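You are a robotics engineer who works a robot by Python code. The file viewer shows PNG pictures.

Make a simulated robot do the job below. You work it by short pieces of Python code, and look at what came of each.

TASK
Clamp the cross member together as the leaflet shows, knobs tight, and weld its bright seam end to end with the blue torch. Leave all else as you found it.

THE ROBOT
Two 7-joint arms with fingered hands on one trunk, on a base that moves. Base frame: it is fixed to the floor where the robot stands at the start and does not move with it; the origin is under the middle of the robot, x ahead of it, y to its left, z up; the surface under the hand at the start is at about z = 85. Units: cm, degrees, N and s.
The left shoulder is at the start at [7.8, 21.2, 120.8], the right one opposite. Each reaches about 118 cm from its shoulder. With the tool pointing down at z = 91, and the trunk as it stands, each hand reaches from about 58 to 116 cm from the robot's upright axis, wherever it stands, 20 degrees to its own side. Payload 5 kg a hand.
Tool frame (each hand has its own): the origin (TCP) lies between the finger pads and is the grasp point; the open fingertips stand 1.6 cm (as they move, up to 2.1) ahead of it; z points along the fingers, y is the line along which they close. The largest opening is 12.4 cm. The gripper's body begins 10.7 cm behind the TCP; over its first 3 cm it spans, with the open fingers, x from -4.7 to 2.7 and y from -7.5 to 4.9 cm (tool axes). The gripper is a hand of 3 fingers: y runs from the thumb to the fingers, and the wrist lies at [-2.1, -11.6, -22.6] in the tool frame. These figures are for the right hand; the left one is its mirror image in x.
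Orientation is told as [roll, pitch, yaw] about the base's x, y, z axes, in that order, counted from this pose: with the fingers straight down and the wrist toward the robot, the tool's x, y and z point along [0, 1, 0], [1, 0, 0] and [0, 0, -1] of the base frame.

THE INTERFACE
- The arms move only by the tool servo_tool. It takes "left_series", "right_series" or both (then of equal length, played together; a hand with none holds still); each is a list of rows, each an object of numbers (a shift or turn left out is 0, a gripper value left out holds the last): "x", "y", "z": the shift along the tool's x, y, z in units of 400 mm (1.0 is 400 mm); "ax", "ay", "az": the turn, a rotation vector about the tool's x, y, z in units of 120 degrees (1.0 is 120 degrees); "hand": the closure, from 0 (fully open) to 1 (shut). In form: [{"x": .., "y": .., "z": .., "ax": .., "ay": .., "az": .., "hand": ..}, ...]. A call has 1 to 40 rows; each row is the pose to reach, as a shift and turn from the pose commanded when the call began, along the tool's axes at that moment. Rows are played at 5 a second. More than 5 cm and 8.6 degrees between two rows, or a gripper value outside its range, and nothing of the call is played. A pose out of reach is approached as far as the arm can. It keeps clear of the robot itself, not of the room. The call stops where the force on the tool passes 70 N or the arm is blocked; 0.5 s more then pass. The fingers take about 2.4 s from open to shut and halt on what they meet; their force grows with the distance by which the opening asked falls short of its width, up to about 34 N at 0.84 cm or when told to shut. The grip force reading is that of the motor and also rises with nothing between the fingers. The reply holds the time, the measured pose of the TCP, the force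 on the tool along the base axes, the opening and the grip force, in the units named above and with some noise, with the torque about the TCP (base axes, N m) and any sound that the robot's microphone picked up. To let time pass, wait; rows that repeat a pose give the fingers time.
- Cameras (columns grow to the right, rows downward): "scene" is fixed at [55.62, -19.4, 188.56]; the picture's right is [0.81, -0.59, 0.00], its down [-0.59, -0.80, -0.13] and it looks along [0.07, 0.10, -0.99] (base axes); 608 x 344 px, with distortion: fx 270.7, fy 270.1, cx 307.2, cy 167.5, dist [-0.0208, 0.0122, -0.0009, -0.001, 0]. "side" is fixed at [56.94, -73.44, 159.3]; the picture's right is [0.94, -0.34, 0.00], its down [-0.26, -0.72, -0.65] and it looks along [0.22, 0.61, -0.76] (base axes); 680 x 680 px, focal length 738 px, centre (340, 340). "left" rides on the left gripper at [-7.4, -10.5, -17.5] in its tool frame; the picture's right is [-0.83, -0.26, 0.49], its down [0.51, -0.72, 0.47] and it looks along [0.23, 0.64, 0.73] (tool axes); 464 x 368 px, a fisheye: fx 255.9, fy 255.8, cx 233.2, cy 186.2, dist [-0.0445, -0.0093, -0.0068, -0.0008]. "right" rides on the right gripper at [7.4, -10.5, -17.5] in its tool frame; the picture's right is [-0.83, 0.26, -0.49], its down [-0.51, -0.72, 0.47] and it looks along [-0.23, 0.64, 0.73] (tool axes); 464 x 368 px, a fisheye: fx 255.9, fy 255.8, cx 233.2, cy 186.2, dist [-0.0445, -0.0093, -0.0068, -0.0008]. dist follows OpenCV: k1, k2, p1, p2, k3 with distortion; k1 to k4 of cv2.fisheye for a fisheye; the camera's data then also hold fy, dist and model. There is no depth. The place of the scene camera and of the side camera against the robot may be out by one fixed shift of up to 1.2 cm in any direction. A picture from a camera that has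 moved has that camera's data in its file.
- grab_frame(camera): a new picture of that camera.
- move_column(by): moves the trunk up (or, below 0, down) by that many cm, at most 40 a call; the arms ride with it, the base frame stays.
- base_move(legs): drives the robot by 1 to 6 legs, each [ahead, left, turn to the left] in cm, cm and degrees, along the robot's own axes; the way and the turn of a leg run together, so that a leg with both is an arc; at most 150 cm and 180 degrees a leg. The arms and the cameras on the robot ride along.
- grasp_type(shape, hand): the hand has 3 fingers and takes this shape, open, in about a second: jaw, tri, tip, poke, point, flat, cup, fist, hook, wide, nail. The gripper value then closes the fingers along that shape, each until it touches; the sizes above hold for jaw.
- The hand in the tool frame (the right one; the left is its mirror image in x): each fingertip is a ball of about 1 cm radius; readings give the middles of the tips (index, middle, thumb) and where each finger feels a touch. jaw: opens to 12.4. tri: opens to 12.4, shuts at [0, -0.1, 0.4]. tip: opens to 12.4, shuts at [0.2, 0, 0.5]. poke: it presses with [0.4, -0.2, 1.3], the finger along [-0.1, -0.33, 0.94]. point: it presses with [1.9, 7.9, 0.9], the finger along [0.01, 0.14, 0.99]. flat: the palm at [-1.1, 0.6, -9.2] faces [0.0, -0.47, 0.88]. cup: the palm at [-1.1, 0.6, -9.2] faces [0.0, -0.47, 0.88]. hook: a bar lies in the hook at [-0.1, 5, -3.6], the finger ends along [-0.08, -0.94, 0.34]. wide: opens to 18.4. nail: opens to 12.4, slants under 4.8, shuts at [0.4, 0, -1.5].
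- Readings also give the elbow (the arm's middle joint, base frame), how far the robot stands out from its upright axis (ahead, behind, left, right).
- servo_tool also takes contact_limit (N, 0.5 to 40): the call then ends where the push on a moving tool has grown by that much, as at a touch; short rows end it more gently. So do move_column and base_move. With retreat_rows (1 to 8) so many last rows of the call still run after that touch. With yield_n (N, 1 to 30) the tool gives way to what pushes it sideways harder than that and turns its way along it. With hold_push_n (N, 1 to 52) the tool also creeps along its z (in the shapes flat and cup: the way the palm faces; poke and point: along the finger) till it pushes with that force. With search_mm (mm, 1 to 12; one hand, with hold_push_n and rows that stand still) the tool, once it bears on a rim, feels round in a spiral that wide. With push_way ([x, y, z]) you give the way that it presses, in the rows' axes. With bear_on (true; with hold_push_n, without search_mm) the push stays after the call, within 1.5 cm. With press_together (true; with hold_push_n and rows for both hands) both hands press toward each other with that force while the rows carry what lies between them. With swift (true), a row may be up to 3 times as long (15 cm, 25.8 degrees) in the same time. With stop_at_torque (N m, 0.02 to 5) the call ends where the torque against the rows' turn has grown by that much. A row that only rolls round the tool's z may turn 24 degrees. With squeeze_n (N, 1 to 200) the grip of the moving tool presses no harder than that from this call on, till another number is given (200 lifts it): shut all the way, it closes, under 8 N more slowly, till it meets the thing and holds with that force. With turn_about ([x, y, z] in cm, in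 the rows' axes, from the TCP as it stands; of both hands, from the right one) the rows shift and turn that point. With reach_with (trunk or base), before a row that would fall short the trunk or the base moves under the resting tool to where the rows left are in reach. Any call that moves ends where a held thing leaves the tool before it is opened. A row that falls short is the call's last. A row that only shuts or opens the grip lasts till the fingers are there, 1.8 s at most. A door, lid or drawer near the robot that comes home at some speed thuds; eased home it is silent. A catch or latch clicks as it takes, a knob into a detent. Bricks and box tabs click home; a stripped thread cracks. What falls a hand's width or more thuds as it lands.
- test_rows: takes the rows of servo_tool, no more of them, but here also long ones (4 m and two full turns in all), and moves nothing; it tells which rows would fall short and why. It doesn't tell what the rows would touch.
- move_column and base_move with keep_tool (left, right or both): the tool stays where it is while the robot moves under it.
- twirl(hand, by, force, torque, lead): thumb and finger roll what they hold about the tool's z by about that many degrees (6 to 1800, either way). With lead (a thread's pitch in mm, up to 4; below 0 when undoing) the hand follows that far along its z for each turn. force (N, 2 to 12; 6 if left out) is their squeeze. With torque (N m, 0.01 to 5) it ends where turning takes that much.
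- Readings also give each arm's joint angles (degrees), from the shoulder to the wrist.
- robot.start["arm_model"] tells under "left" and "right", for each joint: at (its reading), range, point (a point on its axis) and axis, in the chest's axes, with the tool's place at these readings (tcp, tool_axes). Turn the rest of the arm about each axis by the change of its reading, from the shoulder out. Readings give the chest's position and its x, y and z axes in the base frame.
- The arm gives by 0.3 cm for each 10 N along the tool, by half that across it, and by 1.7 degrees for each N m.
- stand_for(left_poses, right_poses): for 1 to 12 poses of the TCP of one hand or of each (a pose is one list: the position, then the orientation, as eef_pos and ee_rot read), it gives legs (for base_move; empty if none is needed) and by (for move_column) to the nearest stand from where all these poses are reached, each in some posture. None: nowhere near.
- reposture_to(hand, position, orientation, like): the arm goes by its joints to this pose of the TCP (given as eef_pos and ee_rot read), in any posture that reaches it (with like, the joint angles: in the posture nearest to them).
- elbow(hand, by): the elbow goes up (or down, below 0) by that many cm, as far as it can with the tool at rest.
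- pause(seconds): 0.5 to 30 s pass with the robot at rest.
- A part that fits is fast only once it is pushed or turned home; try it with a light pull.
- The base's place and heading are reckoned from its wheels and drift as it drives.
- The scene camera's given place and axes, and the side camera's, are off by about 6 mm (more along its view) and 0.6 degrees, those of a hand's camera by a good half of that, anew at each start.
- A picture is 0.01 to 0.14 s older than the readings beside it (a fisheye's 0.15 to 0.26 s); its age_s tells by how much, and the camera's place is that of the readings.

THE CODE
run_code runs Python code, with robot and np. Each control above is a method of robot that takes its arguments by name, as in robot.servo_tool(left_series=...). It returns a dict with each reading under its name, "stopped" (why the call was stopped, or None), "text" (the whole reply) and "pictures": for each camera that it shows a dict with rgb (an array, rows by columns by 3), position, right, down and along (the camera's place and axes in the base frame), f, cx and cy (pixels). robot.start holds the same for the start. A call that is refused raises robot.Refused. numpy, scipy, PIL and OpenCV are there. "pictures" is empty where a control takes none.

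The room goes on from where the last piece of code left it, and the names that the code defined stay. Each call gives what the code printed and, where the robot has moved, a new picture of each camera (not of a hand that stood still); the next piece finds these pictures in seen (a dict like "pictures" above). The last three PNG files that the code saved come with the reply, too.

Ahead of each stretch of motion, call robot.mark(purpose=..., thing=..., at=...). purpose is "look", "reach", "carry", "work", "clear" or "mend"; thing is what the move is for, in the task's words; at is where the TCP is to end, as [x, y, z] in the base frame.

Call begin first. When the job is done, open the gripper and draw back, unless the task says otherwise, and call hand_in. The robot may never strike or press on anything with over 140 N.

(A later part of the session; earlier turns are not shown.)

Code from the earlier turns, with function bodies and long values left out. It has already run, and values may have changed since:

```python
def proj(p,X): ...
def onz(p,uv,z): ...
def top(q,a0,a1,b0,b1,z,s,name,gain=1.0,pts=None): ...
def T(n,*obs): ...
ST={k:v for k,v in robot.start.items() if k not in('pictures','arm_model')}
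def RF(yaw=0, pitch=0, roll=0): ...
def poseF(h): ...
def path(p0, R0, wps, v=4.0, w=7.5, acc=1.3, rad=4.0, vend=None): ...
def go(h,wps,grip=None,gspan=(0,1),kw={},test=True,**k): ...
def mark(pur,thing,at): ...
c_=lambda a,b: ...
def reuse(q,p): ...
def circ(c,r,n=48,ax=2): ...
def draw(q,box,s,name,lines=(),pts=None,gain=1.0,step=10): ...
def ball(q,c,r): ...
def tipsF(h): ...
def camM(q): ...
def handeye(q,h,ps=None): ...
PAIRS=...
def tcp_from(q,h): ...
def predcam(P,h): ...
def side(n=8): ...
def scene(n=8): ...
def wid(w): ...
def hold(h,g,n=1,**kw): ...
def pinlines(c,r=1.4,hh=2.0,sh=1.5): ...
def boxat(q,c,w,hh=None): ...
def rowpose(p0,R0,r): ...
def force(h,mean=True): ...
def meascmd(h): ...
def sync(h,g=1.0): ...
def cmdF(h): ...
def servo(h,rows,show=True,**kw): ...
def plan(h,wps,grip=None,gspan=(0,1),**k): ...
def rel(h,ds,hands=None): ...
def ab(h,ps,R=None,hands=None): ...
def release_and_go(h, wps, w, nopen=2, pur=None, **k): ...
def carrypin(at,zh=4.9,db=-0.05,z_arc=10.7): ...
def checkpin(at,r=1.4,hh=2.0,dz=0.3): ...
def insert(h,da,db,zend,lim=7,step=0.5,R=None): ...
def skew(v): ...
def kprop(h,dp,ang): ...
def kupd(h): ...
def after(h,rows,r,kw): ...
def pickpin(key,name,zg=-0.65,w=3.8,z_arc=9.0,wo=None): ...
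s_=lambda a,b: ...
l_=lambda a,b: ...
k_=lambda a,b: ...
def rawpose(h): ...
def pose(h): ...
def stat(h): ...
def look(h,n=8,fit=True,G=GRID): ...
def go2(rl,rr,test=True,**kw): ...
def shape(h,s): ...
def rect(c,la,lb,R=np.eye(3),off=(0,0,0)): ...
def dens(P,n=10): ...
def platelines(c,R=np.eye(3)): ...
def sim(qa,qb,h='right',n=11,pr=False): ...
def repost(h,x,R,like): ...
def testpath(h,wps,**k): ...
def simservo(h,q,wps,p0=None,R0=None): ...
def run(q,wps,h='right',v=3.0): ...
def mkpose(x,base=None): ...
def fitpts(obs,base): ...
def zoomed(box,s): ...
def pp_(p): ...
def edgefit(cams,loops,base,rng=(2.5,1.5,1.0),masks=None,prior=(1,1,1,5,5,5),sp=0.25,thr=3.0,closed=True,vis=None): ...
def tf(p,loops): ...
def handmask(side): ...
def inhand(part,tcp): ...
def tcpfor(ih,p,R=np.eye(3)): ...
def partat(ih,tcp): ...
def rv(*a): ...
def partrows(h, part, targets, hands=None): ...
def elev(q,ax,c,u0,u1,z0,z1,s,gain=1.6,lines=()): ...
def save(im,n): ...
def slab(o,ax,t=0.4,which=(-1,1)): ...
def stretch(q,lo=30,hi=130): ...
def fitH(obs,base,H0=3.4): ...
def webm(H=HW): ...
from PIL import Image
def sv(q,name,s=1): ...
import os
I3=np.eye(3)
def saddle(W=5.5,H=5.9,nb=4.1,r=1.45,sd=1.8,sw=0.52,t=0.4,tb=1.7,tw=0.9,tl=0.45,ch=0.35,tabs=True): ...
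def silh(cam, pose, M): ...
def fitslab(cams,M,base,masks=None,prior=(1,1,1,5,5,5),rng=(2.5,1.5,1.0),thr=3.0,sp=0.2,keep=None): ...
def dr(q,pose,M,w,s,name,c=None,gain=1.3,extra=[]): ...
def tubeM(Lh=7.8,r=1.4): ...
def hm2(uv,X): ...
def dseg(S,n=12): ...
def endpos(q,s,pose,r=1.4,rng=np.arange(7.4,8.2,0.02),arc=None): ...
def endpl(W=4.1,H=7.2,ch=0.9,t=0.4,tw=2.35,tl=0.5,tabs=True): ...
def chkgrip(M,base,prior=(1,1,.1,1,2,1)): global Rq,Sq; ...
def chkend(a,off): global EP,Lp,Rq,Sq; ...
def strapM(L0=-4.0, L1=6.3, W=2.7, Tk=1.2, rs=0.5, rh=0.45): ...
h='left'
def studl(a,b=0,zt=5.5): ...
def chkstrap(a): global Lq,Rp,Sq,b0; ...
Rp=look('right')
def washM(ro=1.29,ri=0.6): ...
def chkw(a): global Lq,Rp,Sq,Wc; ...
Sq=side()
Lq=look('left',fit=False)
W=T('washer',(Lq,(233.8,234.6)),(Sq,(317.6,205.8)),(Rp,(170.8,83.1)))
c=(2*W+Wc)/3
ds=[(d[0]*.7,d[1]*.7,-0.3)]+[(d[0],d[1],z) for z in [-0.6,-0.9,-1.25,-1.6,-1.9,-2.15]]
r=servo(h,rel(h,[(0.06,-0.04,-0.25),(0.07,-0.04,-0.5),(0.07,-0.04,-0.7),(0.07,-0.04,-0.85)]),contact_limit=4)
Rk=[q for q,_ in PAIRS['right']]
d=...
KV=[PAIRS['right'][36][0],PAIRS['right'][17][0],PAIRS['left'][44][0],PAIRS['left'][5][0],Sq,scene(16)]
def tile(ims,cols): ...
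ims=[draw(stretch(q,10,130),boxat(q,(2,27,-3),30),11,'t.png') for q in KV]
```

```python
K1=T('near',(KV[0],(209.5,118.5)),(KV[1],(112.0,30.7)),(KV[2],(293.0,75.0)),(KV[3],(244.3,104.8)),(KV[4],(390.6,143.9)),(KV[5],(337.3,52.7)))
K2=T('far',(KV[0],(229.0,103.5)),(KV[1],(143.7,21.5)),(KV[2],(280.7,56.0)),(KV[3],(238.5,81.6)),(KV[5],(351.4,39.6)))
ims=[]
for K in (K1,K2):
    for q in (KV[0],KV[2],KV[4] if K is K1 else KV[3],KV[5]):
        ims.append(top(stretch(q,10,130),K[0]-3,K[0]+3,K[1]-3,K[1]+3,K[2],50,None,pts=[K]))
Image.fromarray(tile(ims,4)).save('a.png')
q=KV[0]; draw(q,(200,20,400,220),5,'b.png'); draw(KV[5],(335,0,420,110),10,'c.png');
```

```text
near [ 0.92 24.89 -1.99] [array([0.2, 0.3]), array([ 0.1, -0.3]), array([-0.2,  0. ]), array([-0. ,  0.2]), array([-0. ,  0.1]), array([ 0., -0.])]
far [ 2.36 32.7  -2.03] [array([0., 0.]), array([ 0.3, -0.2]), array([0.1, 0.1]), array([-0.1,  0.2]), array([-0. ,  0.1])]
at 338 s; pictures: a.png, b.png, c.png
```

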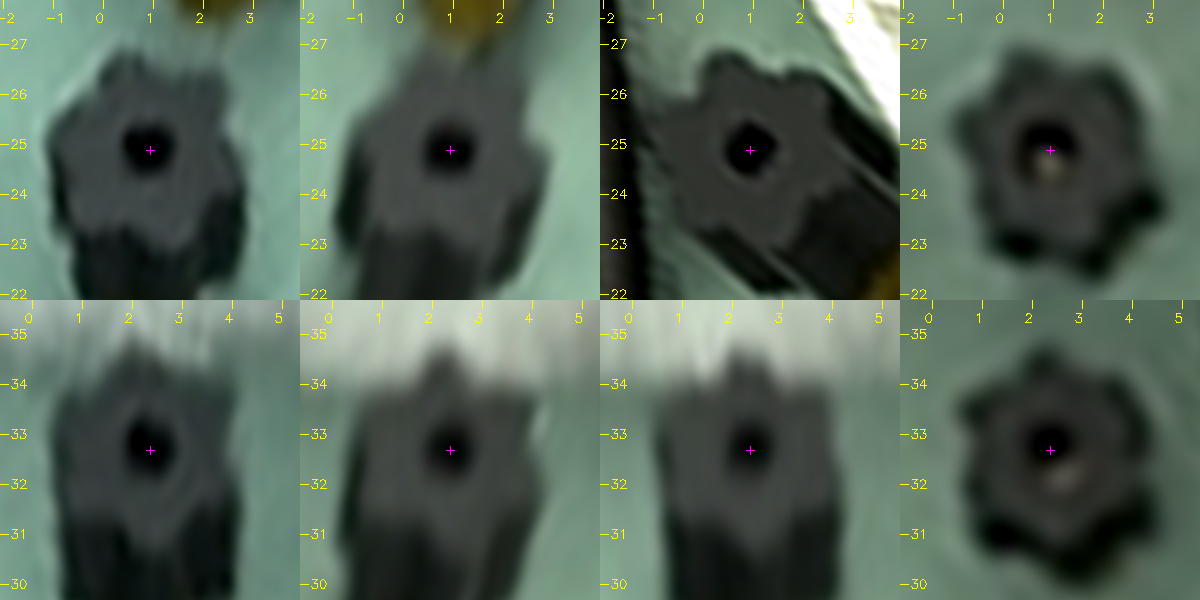

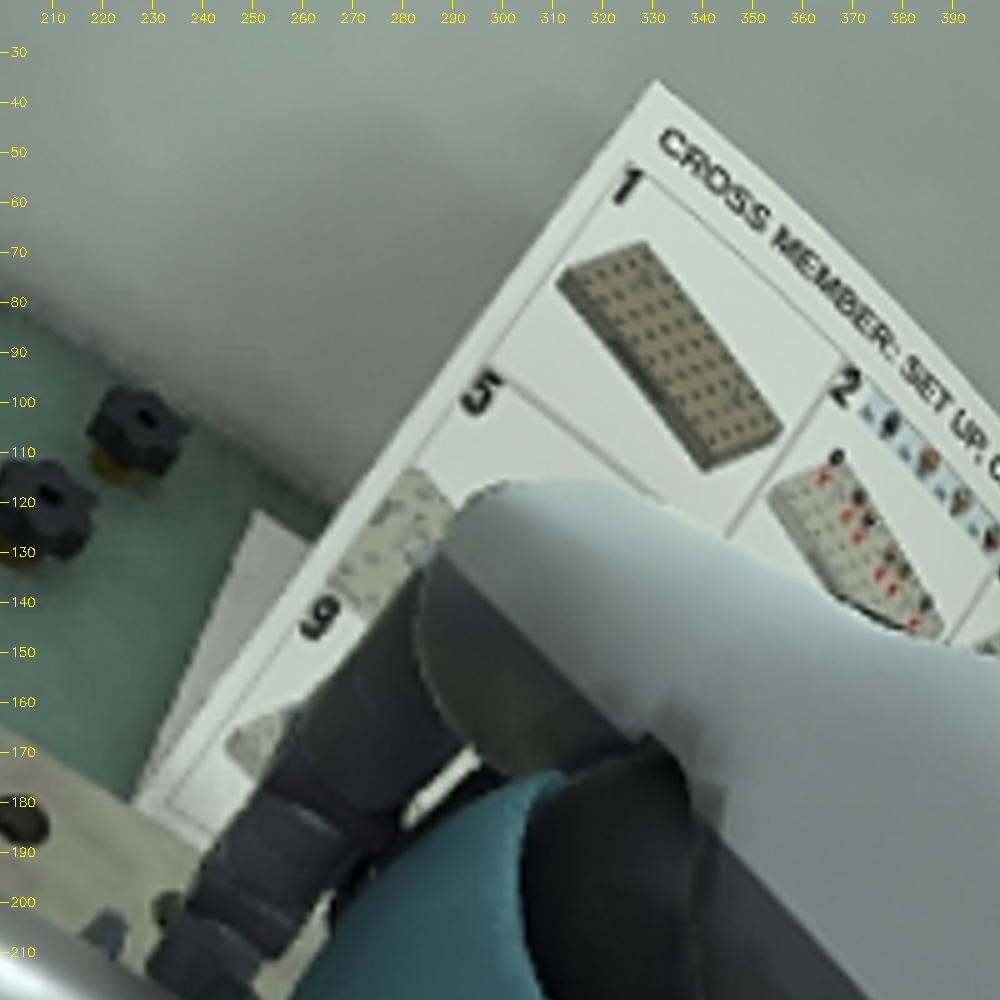

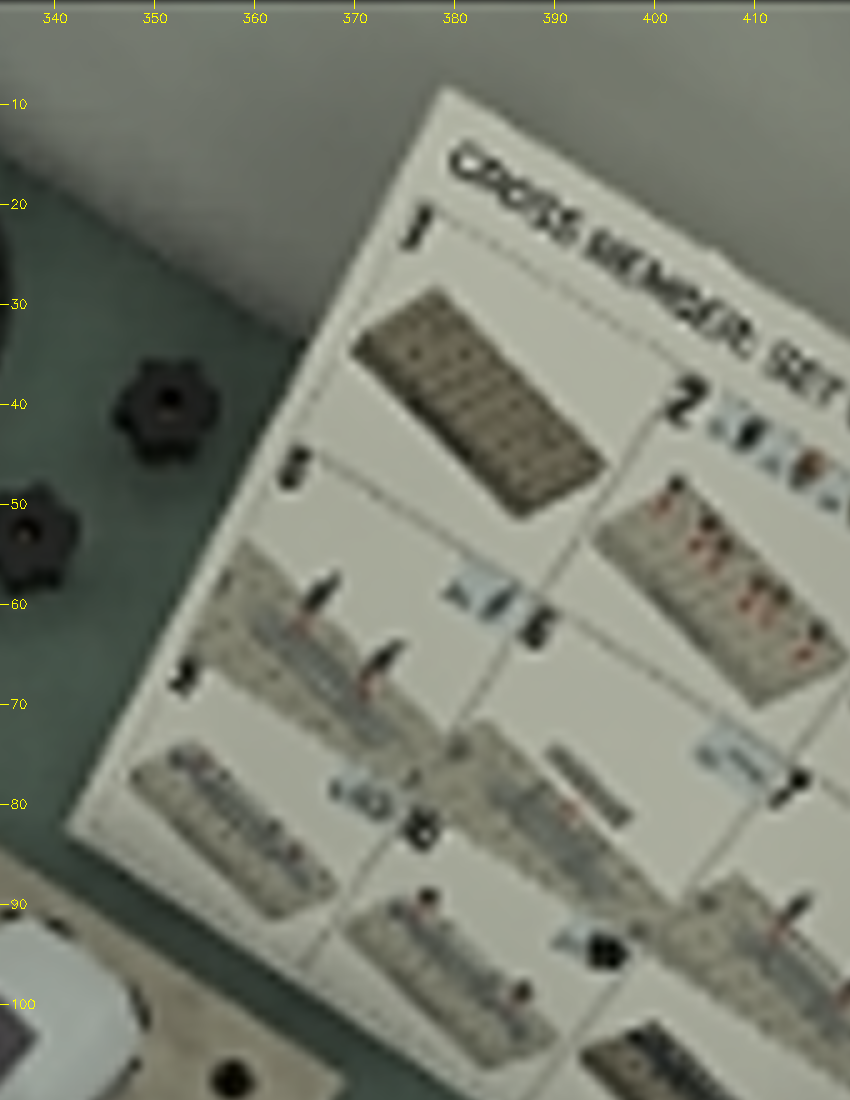

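```python
T('leaf top-left',(KV[0],(330.7,35.2)),(KV[5],(379,8.3)),(Sq,(473.8,7.5)))
print('bottom-left',onz(KV[5],(341.2,82.3),-5),'foot corner',onz(KV[0],(250.5,121.5),-4.8),onz(KV[2],(303.3,47.7),-4.8))
print('rear edge',onz(KV[5],(335,15.5),-5),onz(KV[5],(364,33.7),-5),onz(KV[0],(205,81.5),-5),onz(KV[0],(265,120),-5))
qL=np.array(ST['left_joint angles'],float)
for K,yws in ((K1,(-15,-75,45)),(K2,(-30,-90,-60,30,0))):
    for yw in yws:
        o=run(qL,[((14.8,0,13),RF(0)),((1,9,13),RF(yw*.6)),((K[0],K[1],8),RF(yw)),((K[0],K[1],-2.2),RF(yw))],h='left'); print(K[:2],yw,o[-1].round(1),o[:,7].max().round(2))
print(ST['chest position'] if 'chest position' in ST else [k for k in ST if 'chest' in k])
```

```text
leaf top-left [ 8.7  31.56 21.52] [array([0. , 0.5]), array([-0.2,  0. ]), array([ 0.2, -0.7])]
bottom-left [ 8.58 16.96 -5.  ] foot corner [ 8.53 35.77 -4.8 ] [ 8.65 35.95 -4.8 ]
rear edge [-9.83 39.6  -5.  ] [ 4.45 39.74 -5.  ] [-5.04 39.94 -5.  ] [11.63 40.2  -5.  ]
[ 0.92 24.89] -15 [ 119.3   30.9 -103.3   66.5   66.5  -50.6   51.1    0.   -36.5  -14.6   29.6] 0.03
[ 0.92 24.89] -75 [111.7  26.  -86.4  42.  112.8 -58.3 -50.2   0.  -32.4 -14.5  24.7] 0.03
[ 0.92 24.89] 45 [ 119.5   16.1 -106.4   51.2   63.4  -83.9  103.1    0.   -24.2  -14.3   29.5] 0.02
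[ 2.36 32.7 ] -30 [114.4  20.  -94.6  36.8  88.1 -45.4   6.7   0.  -27.3 -14.3  26.2] 0.03
[ 2.36 32.7 ] -90 [111.6  19.3 -84.8  27.4 121.1 -68.  -72.6   9.  -26.8 -14.5  24.5] 9.05
[ 2.36 32.7 ] -60 [111.6  17.1 -85.1  25.  109.5 -54.8 -43.4   2.7 -25.  -14.6  24.4] 2.75
[ 2.36 32.7 ] 30 [ 116.     6.7 -103.8   25.2   65.1  -68.2   76.     0.   -16.5  -15.9   26.8] 0.03
[ 2.36 32.7 ] 0 [ 116.9   17.7 -101.7   40.9   68.8  -53.8   52.6    0.   -25.5  -14.3   27.7] 0.03
[6.11, 0.01, 121.61]
at 338 s; pictures: none, as the robot has not moved
```

```python
mark('clear','washer',(14.8,0,13))
hold(h,wid(3.5),2)
p=cmdF(h); mark('reach','knob',(0.92,24.89,-2.2))
wps=[((p[0],p[1],13.5),RF(0)),((1,11,13.5),RF(-12)),((0.92,24.89,8),RF(-15)),((0.92,24.89,2.5),RF(-15))]
r=go(h,wps,rad=3.5,acc=1.1,grip=wid(8),gspan=(0.3,1))
shape(h,'tip')
Sq=side(); Lq=look('left'); Rp=look('right')
def star(c,ph,ro=2.0,ri=1.6):
    t=np.radians(np.arange(0,360,5.)); r_=(ro+ri)/2+(ro-ri)/2*np.clip(1.6*np.cos(6*(t-np.radians(ph))),-1,1)
    return np.array(c)+np.c_[r_*np.cos(t),r_*np.sin(t),0*t]
draw(Lq,boxat(Lq,K1,70,60),7,'a.png',lines=[star(K1,45),star(K2,90),circ(K1,.5),circ(K2,.5)],gain=1.5)
draw(Rp,boxat(Rp,(15,0,4),25),18,'b.png',lines=[circ((15,0,4.15),1.29)]);
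```

```text
| left_mean force: [-0.04, -0.12, 1.11] | right_mean force: [0.29, -0.1, 0.03] | left joints allow a turn about the tool's z of: [230.0, -100.0]
left t=339.3 F[14.79  0.    5.04] rpy[-0.1 -0.1  0. ] force(F)[ 0.1  -0.07  1.11] tq[-0.    0.02 -0.01] w=3.41 g=0.1 q=[128, 24, -104, 98, 58, -81, 98] elbF[-31. -14.  36.]
  | left joints allow a turn about the tool's z of: [70.0, -90.0]
left t=342.8 F[ 1.15 24.94  2.68] rpy[ -0.1   0.  -14.7] force(F)[-0.6  -0.54  0.3 ] tq[0.   0.   0.01] w=7.86 g=0.1 q=[121, 31, -101, 67, 68, -54, 49] elbF[-36. -15.  31.]
left t=343.7 F[ 1.15 24.94  2.69] rpy[ -0.1   0.  -14.7] force(F)[-0.35  0.53  0.2 ] tq[-0.02 -0.03  0.  ] w=11.76 g=0.0 q=[121, 31, -101, 67, 68, -54, 49] elbF[-36. -15.  31.]
[[-0.13, 7.07, 0.33], [1.27, -0.47, -5.52], [-0.04, -7.21, 0.22]]
n 2 rms 0.03 x [ 0.02  0.11  0.32  0.03 -0.11 -1.24]
vision TCP [ 1.47 25.15  3.  ] minus reading [0.32 0.21 0.31] rot [ 0.03 -0.11 -1.24]
n 27 rms 0.07 x [-0.05  0.04  0.04  0.11 -0.19  0.14]
vision TCP [39.99 -3.09 12.28] minus reading [-0.03  0.06  0.06] rot [ 0.11 -0.19  0.14]
at 353 s; pictures: scene, left, side, a.png, b.png
```

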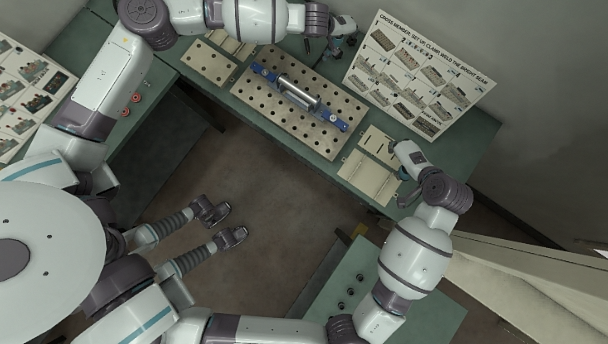

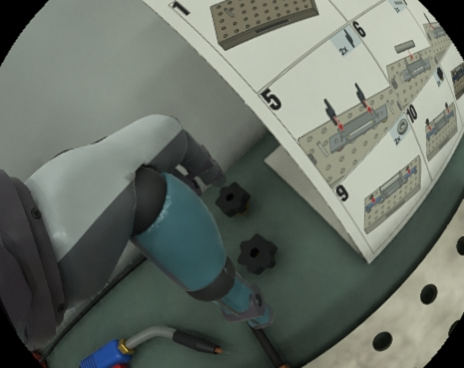

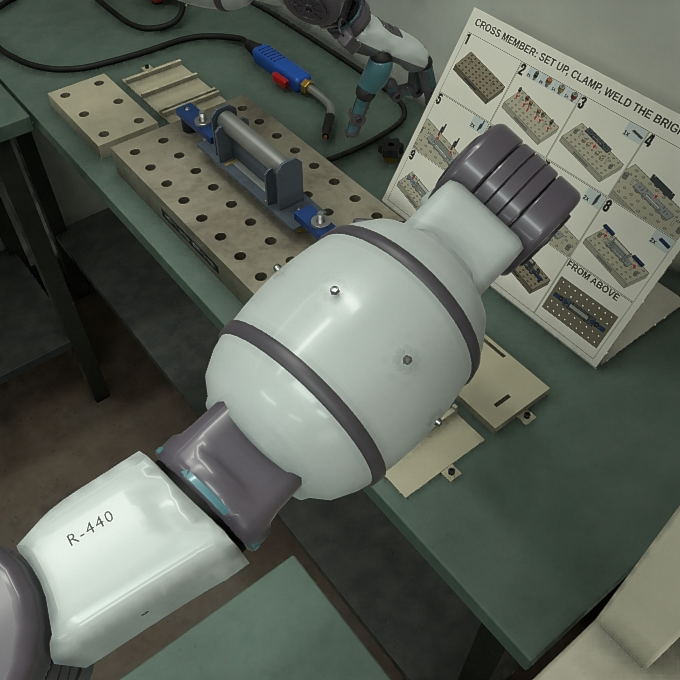

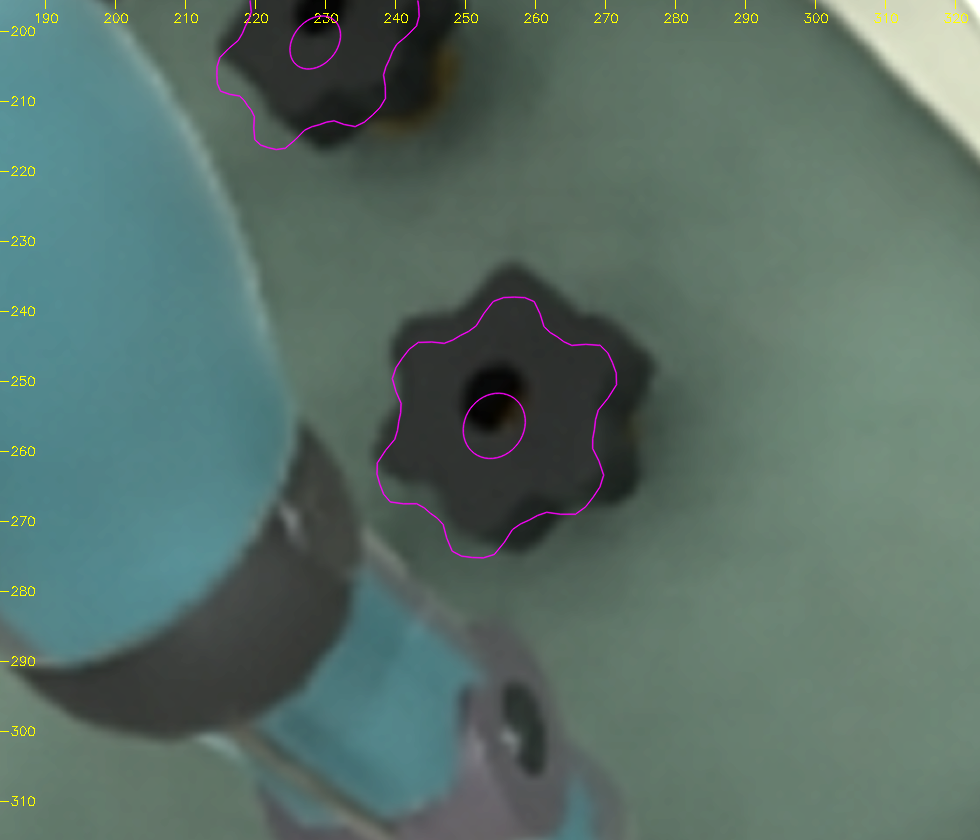

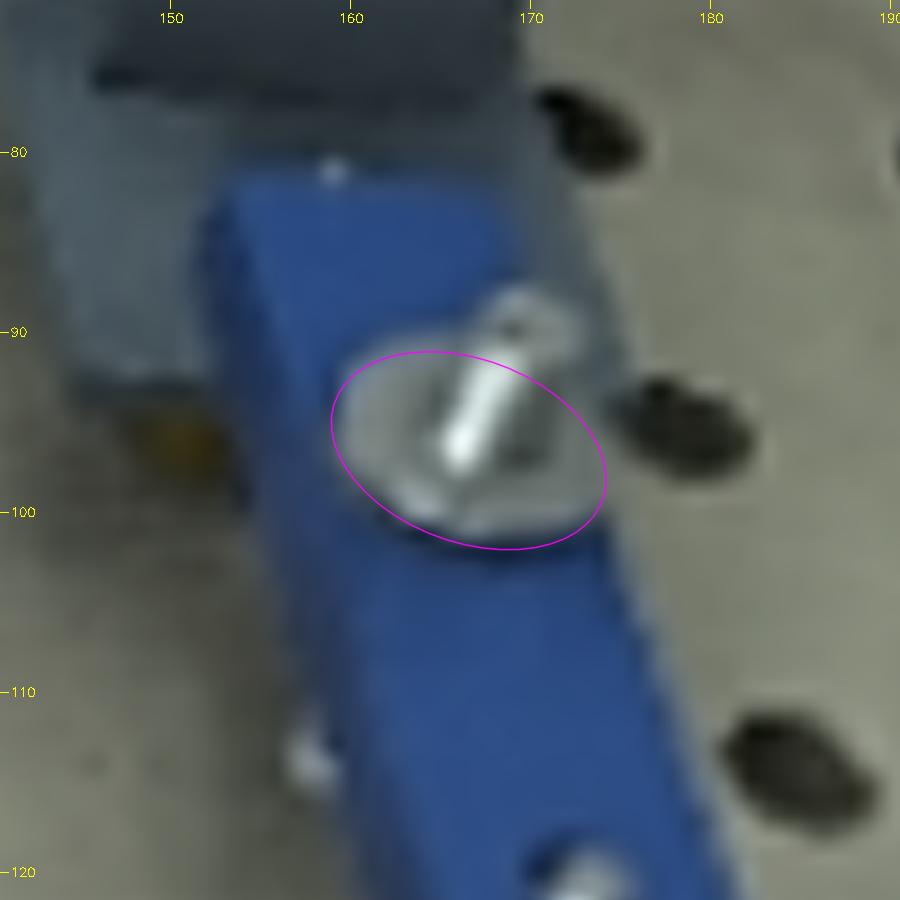

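```python
PAIRS['left'].pop()
Lq=look('left',16,fit=False); print(onz(Lq,(253.8,252.3),-2.0),poseF(h)[0])
ims=[top(stretch(Lq,15,90),K[0]-3,K[0]+3,K[1]-3,K[1]+3,-2.0,80,None,pts=[K]) for K in (K1,K2)]
Image.fromarray(tile(ims,2)).save('a.png')
```

```text
[ 0.89 24.88 -2.  ] [ 1.15 24.94  2.69]
at 360 s; pictures: a.png
```

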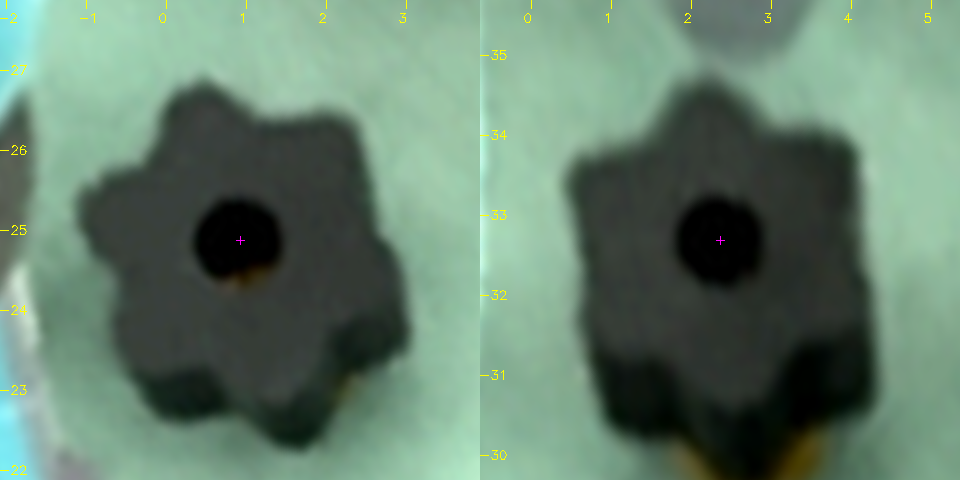

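```python
pm=poseF(h)[0]; pc=cmdF(h); tgt=np.array([0.83,24.88,-2.25])+(pc-pm)*0.7; print(pc,tgt)
r=go(h,[(tgt+[0,0,2.0],RF(-14)),(tgt,RF(-14))],grip=wid(4.5),gspan=(0,0.6),v=0.8,acc=0.5,rad=0.8,kw=dict(contact_limit=5)); print(r['stopped'],len(r['text']))
Lq=look('left',fit=False); tp=poseF(h); print(onz(Lq,(253.8,252.3),-2.0)); 
tt=tipsF(h); draw(Lq,boxat(Lq,K1,50),10,'a.png',lines=[star(K1,44,2.05,1.5),circ(K1,.55)]+[ball(Lq,t,.9) for t in tt],gain=1.6);
```

```text
[ 1.06 24.92  2.62] [ 0.77 24.87 -2.3 ]
  | left joints allow a turn about the tool's z of: [70.0, -90.0]
left t=365.2 F[ 0.69 24.83 -2.4 ] rpy[  0.1  -0.1 -14.3] force(F)[0.66 0.1  0.8 ] tq[ 0.02 -0.02  0.02] w=4.14 g=0.1 q=[119, 31, -103, 66, 66, -51, 52] elbF[-37. -15.  29.]
None 1090
[ 1.49 22.02 -2.  ]
at 365 s; pictures: scene, left, side, a.png
```

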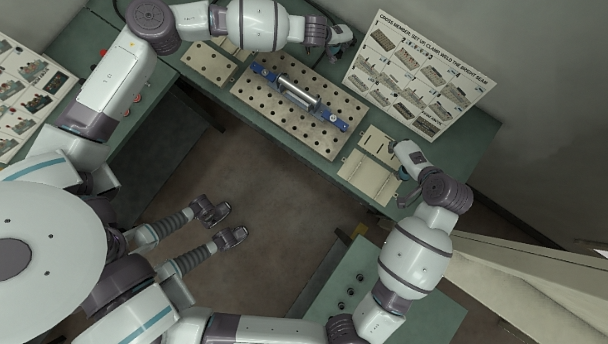

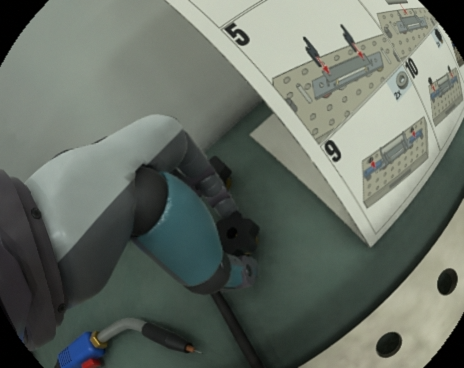

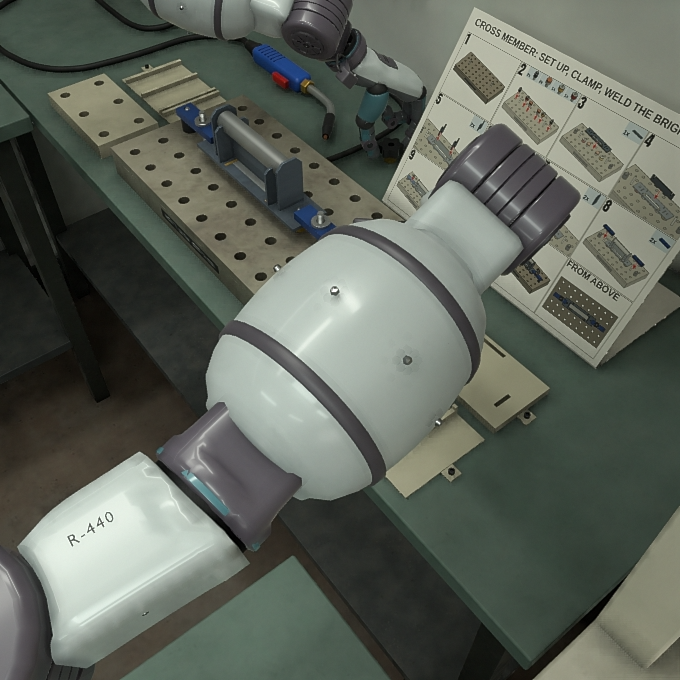

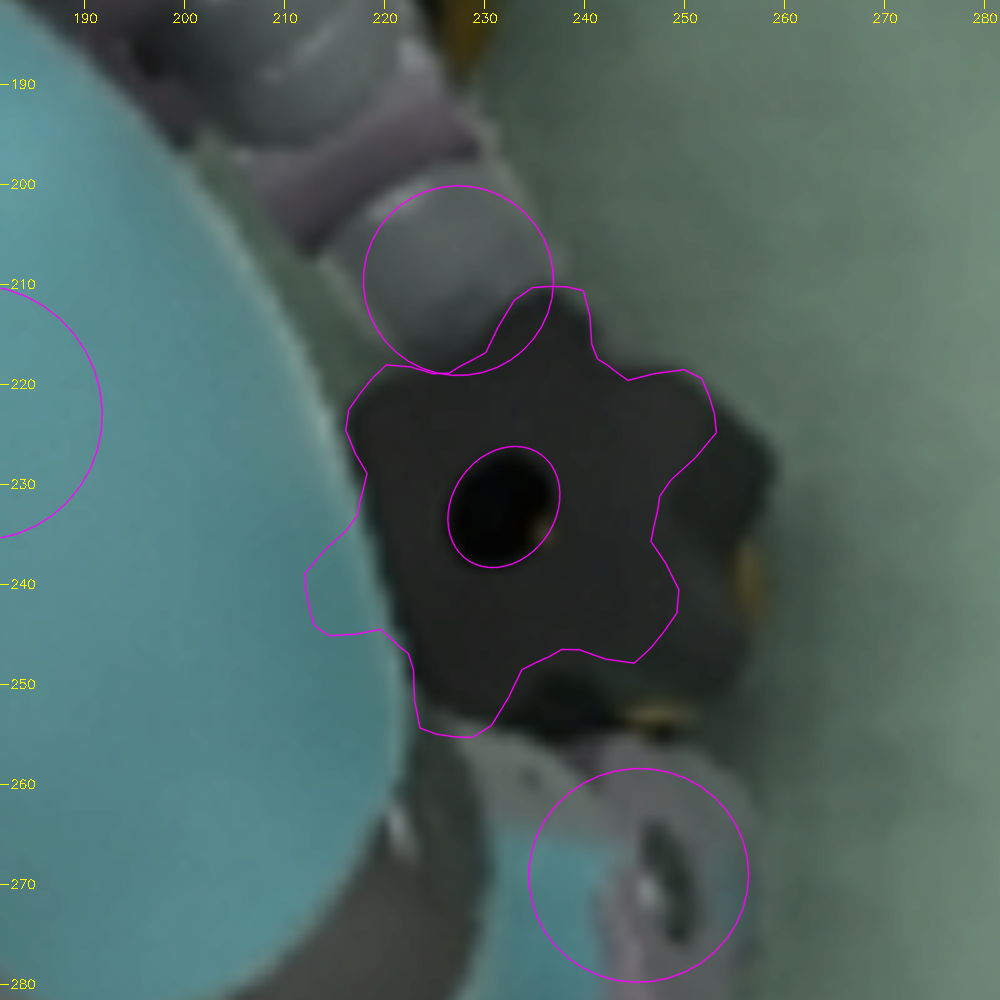

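```python
d=(0.12,0.03,0.05)
r=servo(h,rel(h,[d]*4,[wid(3.8),wid(3.0),1.0,1.0]),squeeze_n=16)
print(ST['left_fingertips'],ST['left_touch'])
qL=np.array(ST['left_joint angles'],float)
for y0 in (30,60,80):
    o=run(qL,[((0.9,24.9,13.5),RF(-14)),((3,14,13.5),RF(0)),((15,0,13),RF(y0)),((15,0,8.3),RF(y0))],h='left'); print(y0,o[-1].round(1),o[:,7].max().round(2))
    if y0==60: q1=o[-1,:7]
for yw in range(30,-211,-30):
    o=run(q1,[((15,0,8.0),RF(yw))],h='left'); q1=o[-1,:7]; print(yw,o[-1].round(1))
```

```text
| left_mean force: [-0.17, 0.17, 0.12] | left_touch: [[-0.22, 1.97, 0.51], -, [0.09, -2.02, 0.27]] | right_mean force: [0.17, -0.33, 0.06] | left joints allow a turn about the tool's z of: [70.0, -90.0]
left t=366.7 F[ 0.74 25.08 -2.32] rpy[  0.1  -0.1 -14.3] force(F)[-0.21 -0.11  0.12] tq[0.01 0.02 0.04] w=3.41 g=16.2 q=[119, 31, -103, 66, 66, -51, 52] elbF[-37. -15.  29.]
[[-0.22, 2.53, 0.57], [1.3, -0.47, -6.86], [0.03, -2.79, 0.27]] [[-0.22, 1.97, 0.51], None, [0.09, -2.02, 0.27]]
30 [ 129.4   16.5 -102.9   90.3   67.6  -99.   120.1    0.   -24.7  -14.8   37.9] 0.03
60 [ 128.1   10.  -102.4   78.1   78.5 -111.1  141.8    0.   -19.2  -15.5   37. ] 0.04
80 [ 132.2    4.9 -110.9   68.9   94.9 -110.8  156.3    0.   -15.4  -17.    39.9] 0.03
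30 [ 130.5   16.1 -104.7   90.3   68.8  -97.6  120.7    0.   -24.4  -14.9   38.7]
0 [ 131.6   23.3 -105.5   98.4   61.9  -80.7   97.6    0.   -30.5  -14.8   39.2]
-30 [ 131.    29.8 -105.   100.5   63.4  -61.6   68.7    0.   -35.8  -15.1   38.3]
-60 [ 129.    33.1 -103.1   96.2   81.1  -47.1   26.9    0.   -38.5  -15.3   36.8]
-90 [122.6  32.1 -94.6  86.5 106.2 -52.3 -22.8   0.  -37.5 -14.8  32.6]
-120 [118.1  26.2 -87.5  73.5 119.6 -70.9 -59.9   0.  -32.5 -14.2  29.7]
-150 [117.5  17.5 -85.9  59.5 123.6 -91.7 -89.    0.  -25.3 -14.2  29.3]
-180 [ 118.7    8.8  -88.    48.1  120.6 -109.7 -116.8    0.   -18.   -15.3   30.1]
-210 [ 128.5    1.2 -114.1   44.6  131.  -113.  -150.6    0.   -12.4  -17.5   36.7]
at 367 s; pictures: scene, left, side
```

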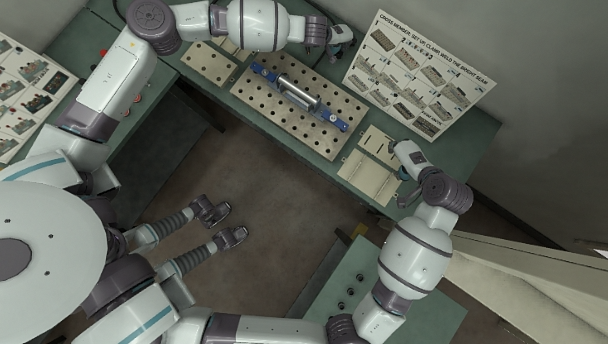

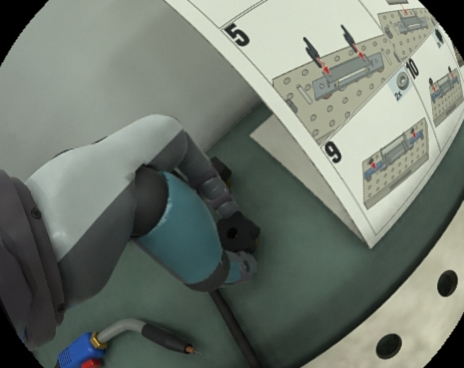

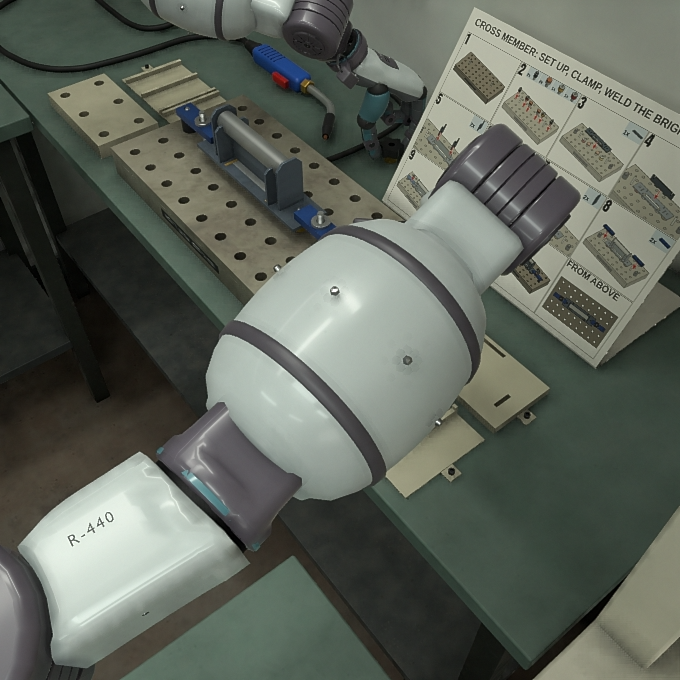

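```python
p=cmdF(h); mark('carry','knob',(15,0,8.3))
wps=[((p[0],p[1],13.5),RF(-14)),((3,14,13.8),RF(0)),((14.9,0.1,13.3),RF(30)),((14.95,0,9.3),RF(30))]
r=go(h,wps,rad=3.0,acc=1.0); print(r['stopped'],ST['left_fingertips'])
def knobM(Hh=3.0,rb=1.0,rh=0.55):
    # origin: centre of the boss's bottom face
    def M(c,pose):
        cc=(np.array(c['position'])-pose[0])@pose[1]; th=np.arctan2(cc[1],cc[0]); S=[]
        P=circ((0,0,Hh),rh,n=14); S+=[np.array([P[i],P[(i+1)%len(P)]]) for i in range(len(P)) if np.linalg.norm(P[i]-P[(i+1)%len(P)])>1e-6]
        ts=np.linspace(th-np.pi/2,th+np.pi/2,13); Q=np.c_[rb*np.cos(ts),rb*np.sin(ts),0*ts]
        S+=[np.array([Q[i],Q[i+1]]) for i in range(12)]+[np.array([Q[i],Q[i]+[0,0,0.5]]) for i in (0,12)]
        return S
    return M
KM=knobM()
def chkk(a,fit=True):
    global Sq,Lq,Rp,KPs
    Sq=side(); Lq=look('left'); Rp=look('right'); tp=tcp_from(Lq,h)
    KPs=(tp[0]+tp[1]@[-0.07,0,2.68],I3); print('nominal',KPs[0])
    cams=[Lq,Sq,Rp] if a>0 else [Lq,Sq]
    if fit: KPs=fitslab(cams,KM,KPs,prior=(.3,.3,.3,3,3,.01),masks=[lambda uv,X:X[:,2]>2,None,None],sp=0.1,thr=2)
    for q,nm,w in zip(cams,'abc',(36,30,26)):
        draw(q,boxat(q,KPs[0]+[0,0,1],w),470//w,nm+'.png',lines=tf(KPs,KM(q,KPs))+[circ((a,0,5.7),0.4)],gain=1.7)
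chkk(15)
```

```text
| left_touch: [[-0.28, 1.98, 0.53], -, [0.02, -1.99, 0.44]] | left joints allow a turn about the tool's z of: [260.0, -70.0]
left t=370.3 F[14.71 -0.13  9.37] rpy[ 0.  -0.2 29.7] force(F)[-0.37 -0.51 -0.5 ] tq[0.02 0.   0.  ] w=3.42 g=16.0 q=[130, 17, -103, 90, 68, -99, 120] elbF[-25. -15.  39.]
None [[-0.22, 2.53, 0.57], [1.28, -0.28, -7.11], [-0.11, -2.79, 0.32]]
n 19 rms 0.08 x [ 0.06  0.15  0.14 -0.17 -0.05  0.03]
vision TCP [14.78 -0.03  9.48] minus reading [0.08 0.09 0.11] rot [-0.17 -0.05  0.03]
n 24 rms 0.07 x [-0.13  0.18 -0.05  0.05 -0.17  0.16]
vision TCP [39.94 -3.   12.19] minus reading [-0.11  0.18 -0.04] rot [ 0.05 -0.17  0.16]
nominal [14.84  0.    6.8 ]
edges [23, 31, 51] med 0.21 -> [15.14  0.06  6.95] rot [-2.3  -1.79  0.  ]
at 370 s; pictures: scene, left, side, a.png, b.png, c.png
```

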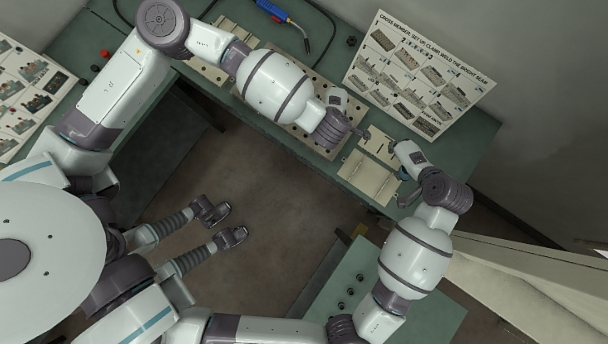

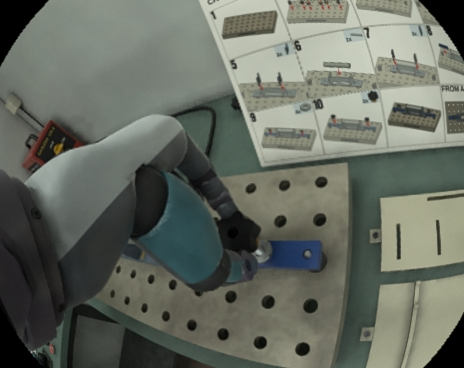

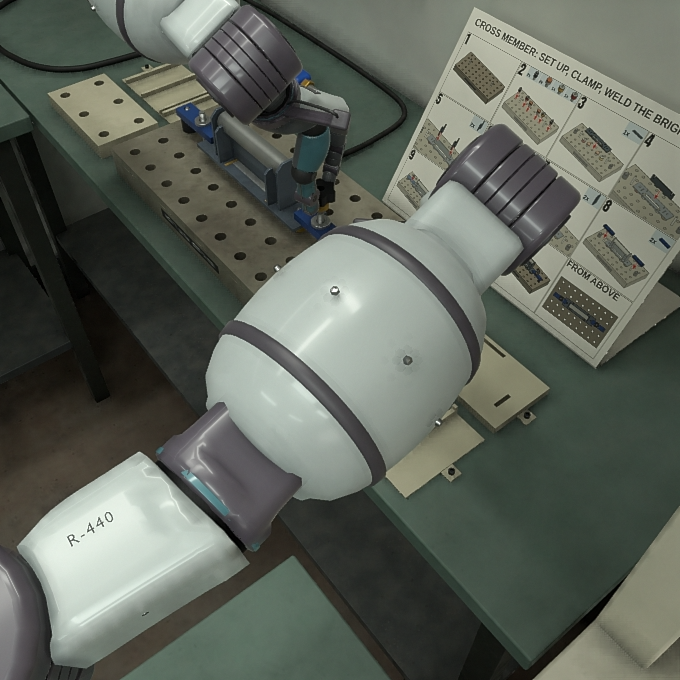

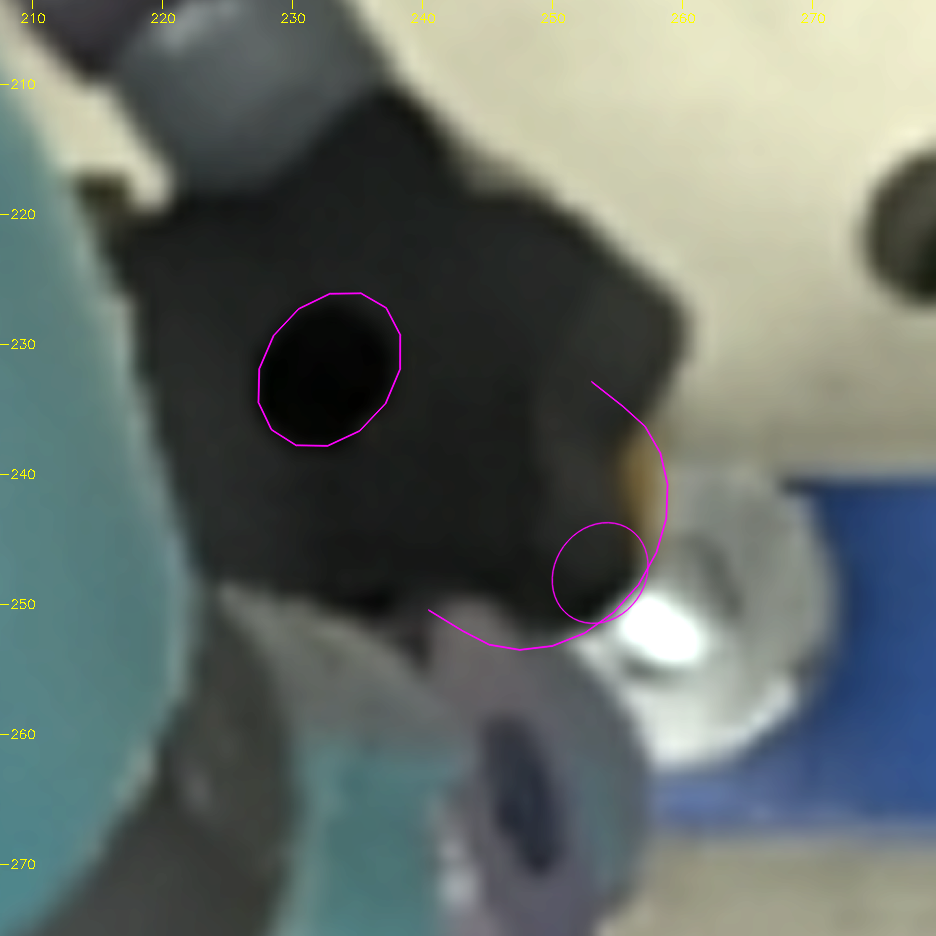

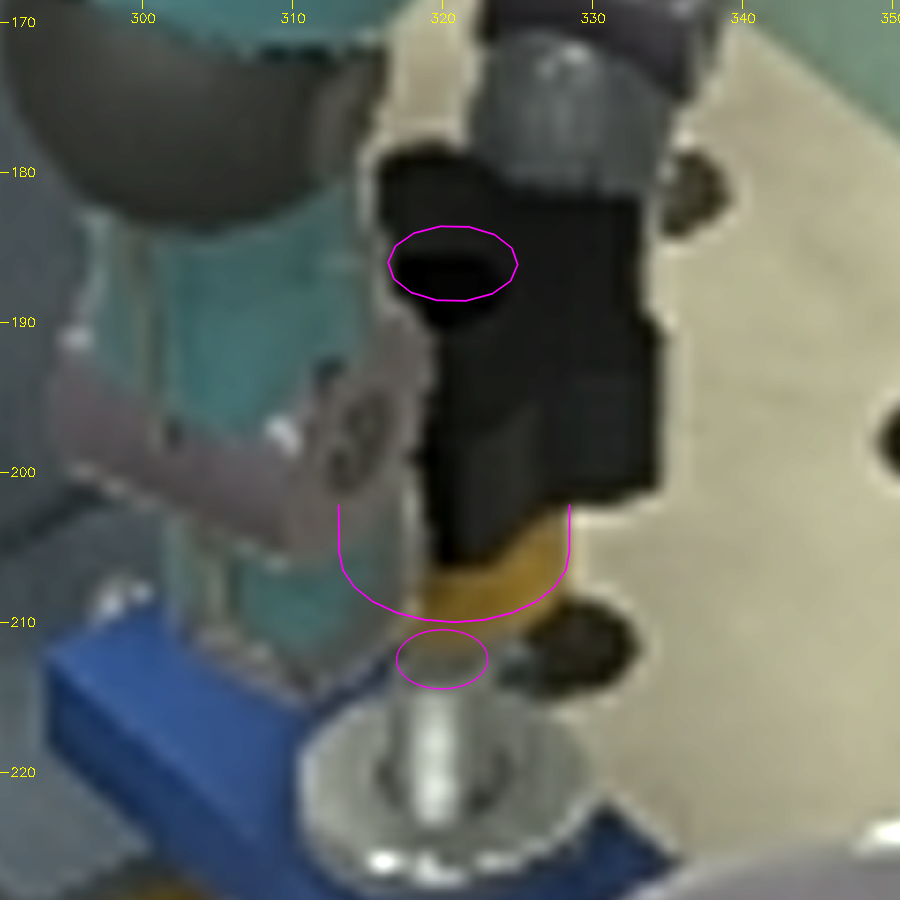

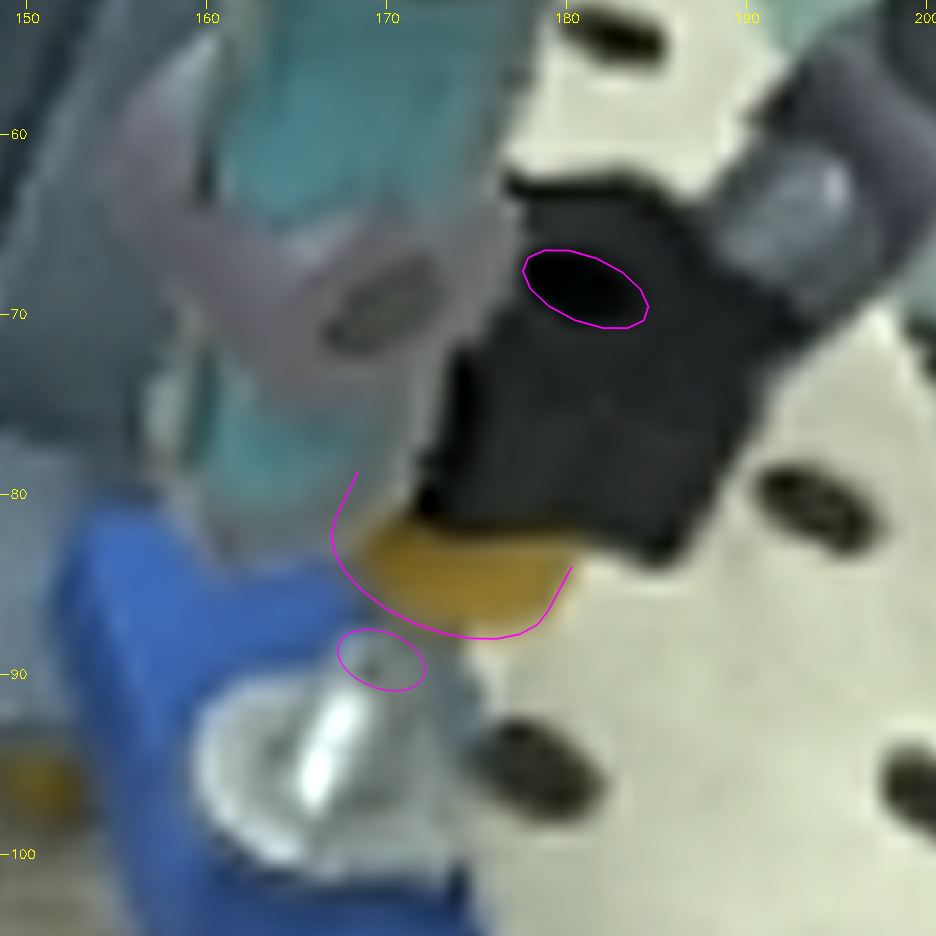

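```python
T('top LSR',(Lq,(232.8,232.0)),(Sq,(319.8,187.7)),(Rp,(180.9,68.3)))
T('top LS',(Lq,(232.8,232.0)),(Sq,(319.8,187.7))); T('top LR',(Lq,(232.8,232.0)),(Rp,(180.9,68.3))); T('top SR',(Sq,(319.8,187.7)),(Rp,(180.9,68.3)))
for z in (9.7,9.8,9.9): print(z,onz(Lq,(232.8,232.0),z),onz(Sq,(319.8,187.7),z),onz(Rp,(180.9,68.3),z))
for z in (6.7,6.8,6.9): print(z,onz(Sq,(320.8,206.6),z),onz(Rp,(174.3,83.4),z))
```

```text
top LSR [14.95  0.17  9.8 ] [array([-0.1,  0.6]), array([ 0.4, -1. ]), array([-0.4,  0.6])]
top LS [14.62  0.37  9.33] [array([-0.2,  0.1]), array([0.2, 0.1])]
top LR [15.08  0.13 10.01] [array([-0.1,  0.1]), array([0.1, 0. ])]
top SR [15.51 -0.22 10.27] [array([ 0.6, -0.6]), array([-0.7,  0.2])]
9.7 [14.88  0.25  9.7 ] [14.98  0.08  9.7 ] [14.63  0.37  9.7 ]
9.8 [14.95  0.22  9.8 ] [15.08  0.    9.8 ] [14.77  0.29  9.8 ]
9.9 [15.01  0.19  9.9 ] [15.19 -0.07  9.9 ] [14.91  0.21  9.9 ]
6.7 [15.1   0.09  6.7 ] [14.7   0.47  6.7 ]
6.8 [15.19  0.01  6.8 ] [14.82  0.4   6.8 ]
6.9 [15.29 -0.06  6.9 ] [14.94  0.33  6.9 ]
at 370 s; pictures: none, as the robot has not moved
```

```python
mark('work','knob',(15,0,8.0))
zs=[-0.4,-0.75,-1.0,-1.2,-1.4,-1.6,-1.8,-2.0,-2.2]
r=servo(h,rel(h,[(0.03,-0.12,z) for z in zs]),contact_limit=3.5); print(r['stopped'],r['text'][-300:])
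chkk(15)
```

```text
STOPPED: stopped in row 9 (left hand): the force on the tool changed by as much as was asked; the commanded pose now lies on the row's line, as far along as the tool got
  | left_touch: [[-0.19, 1.99, 0.55], -, [0.05, -2.0, 0.33]] | left joints allow a turn about the tool's z of: [260.0, -70.0] | stopped in row 9 (left hand): the force on the tool changed by as much as was asked; the commanded pose now lies on the row's line, as far along as the tool got
left t=372.7 F[14.84 -0.19  7.45] rpy[ 0.  -0.1 29.8] force(F)[-1.53  0.81 -0.6 ] tq[ 0.07 -0.    0.01] w=3.47 g=16.1 q=[129, 16, -104, 90, 67, -98, 120] elbF[-25. -15.  38.]
stopped in row 9 (left hand): the force on the tool changed by as much as was asked; the commanded pose now lies on the row's line, as far along as the tool got 39.6, 63.1]
chest position: [6.09, 0.05, 121.9]
chest axes: [[0.8707, -0.0001, -0.4918], [-0.0001, 1.0, -0.0004], [0.4918, 0.0004, 0.8707]]
stopped in row 9 (left hand): the force on the tool changed by as much as was asked; the commanded pose now lies on the row's line, as far along as the tool got
n 17 rms 0.07 x [ 0.02  0.04  0.02 -0.06  0.03 -0.08]
vision TCP [14.85 -0.15  7.47] minus reading [0.02 0.04 0.02] rot [-0.06  0.03 -0.08]
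n 24 rms 0.07 x [ 0.11  0.17  0.08  0.07 -0.18  0.13]
vision TCP [39.97 -3.07 12.24] minus reading [0.13 0.18 0.09] rot [ 0.07 -0.18  0.13]
nominal [14.91 -0.11  4.79]
edges [21, 42, 43] med 0.25 -> [15.1   0.05  4.83] rot [ 0.07 -4.52  0.  ]
at 373 s; pictures: scene, left, side, a.png, b.png, c.png
```

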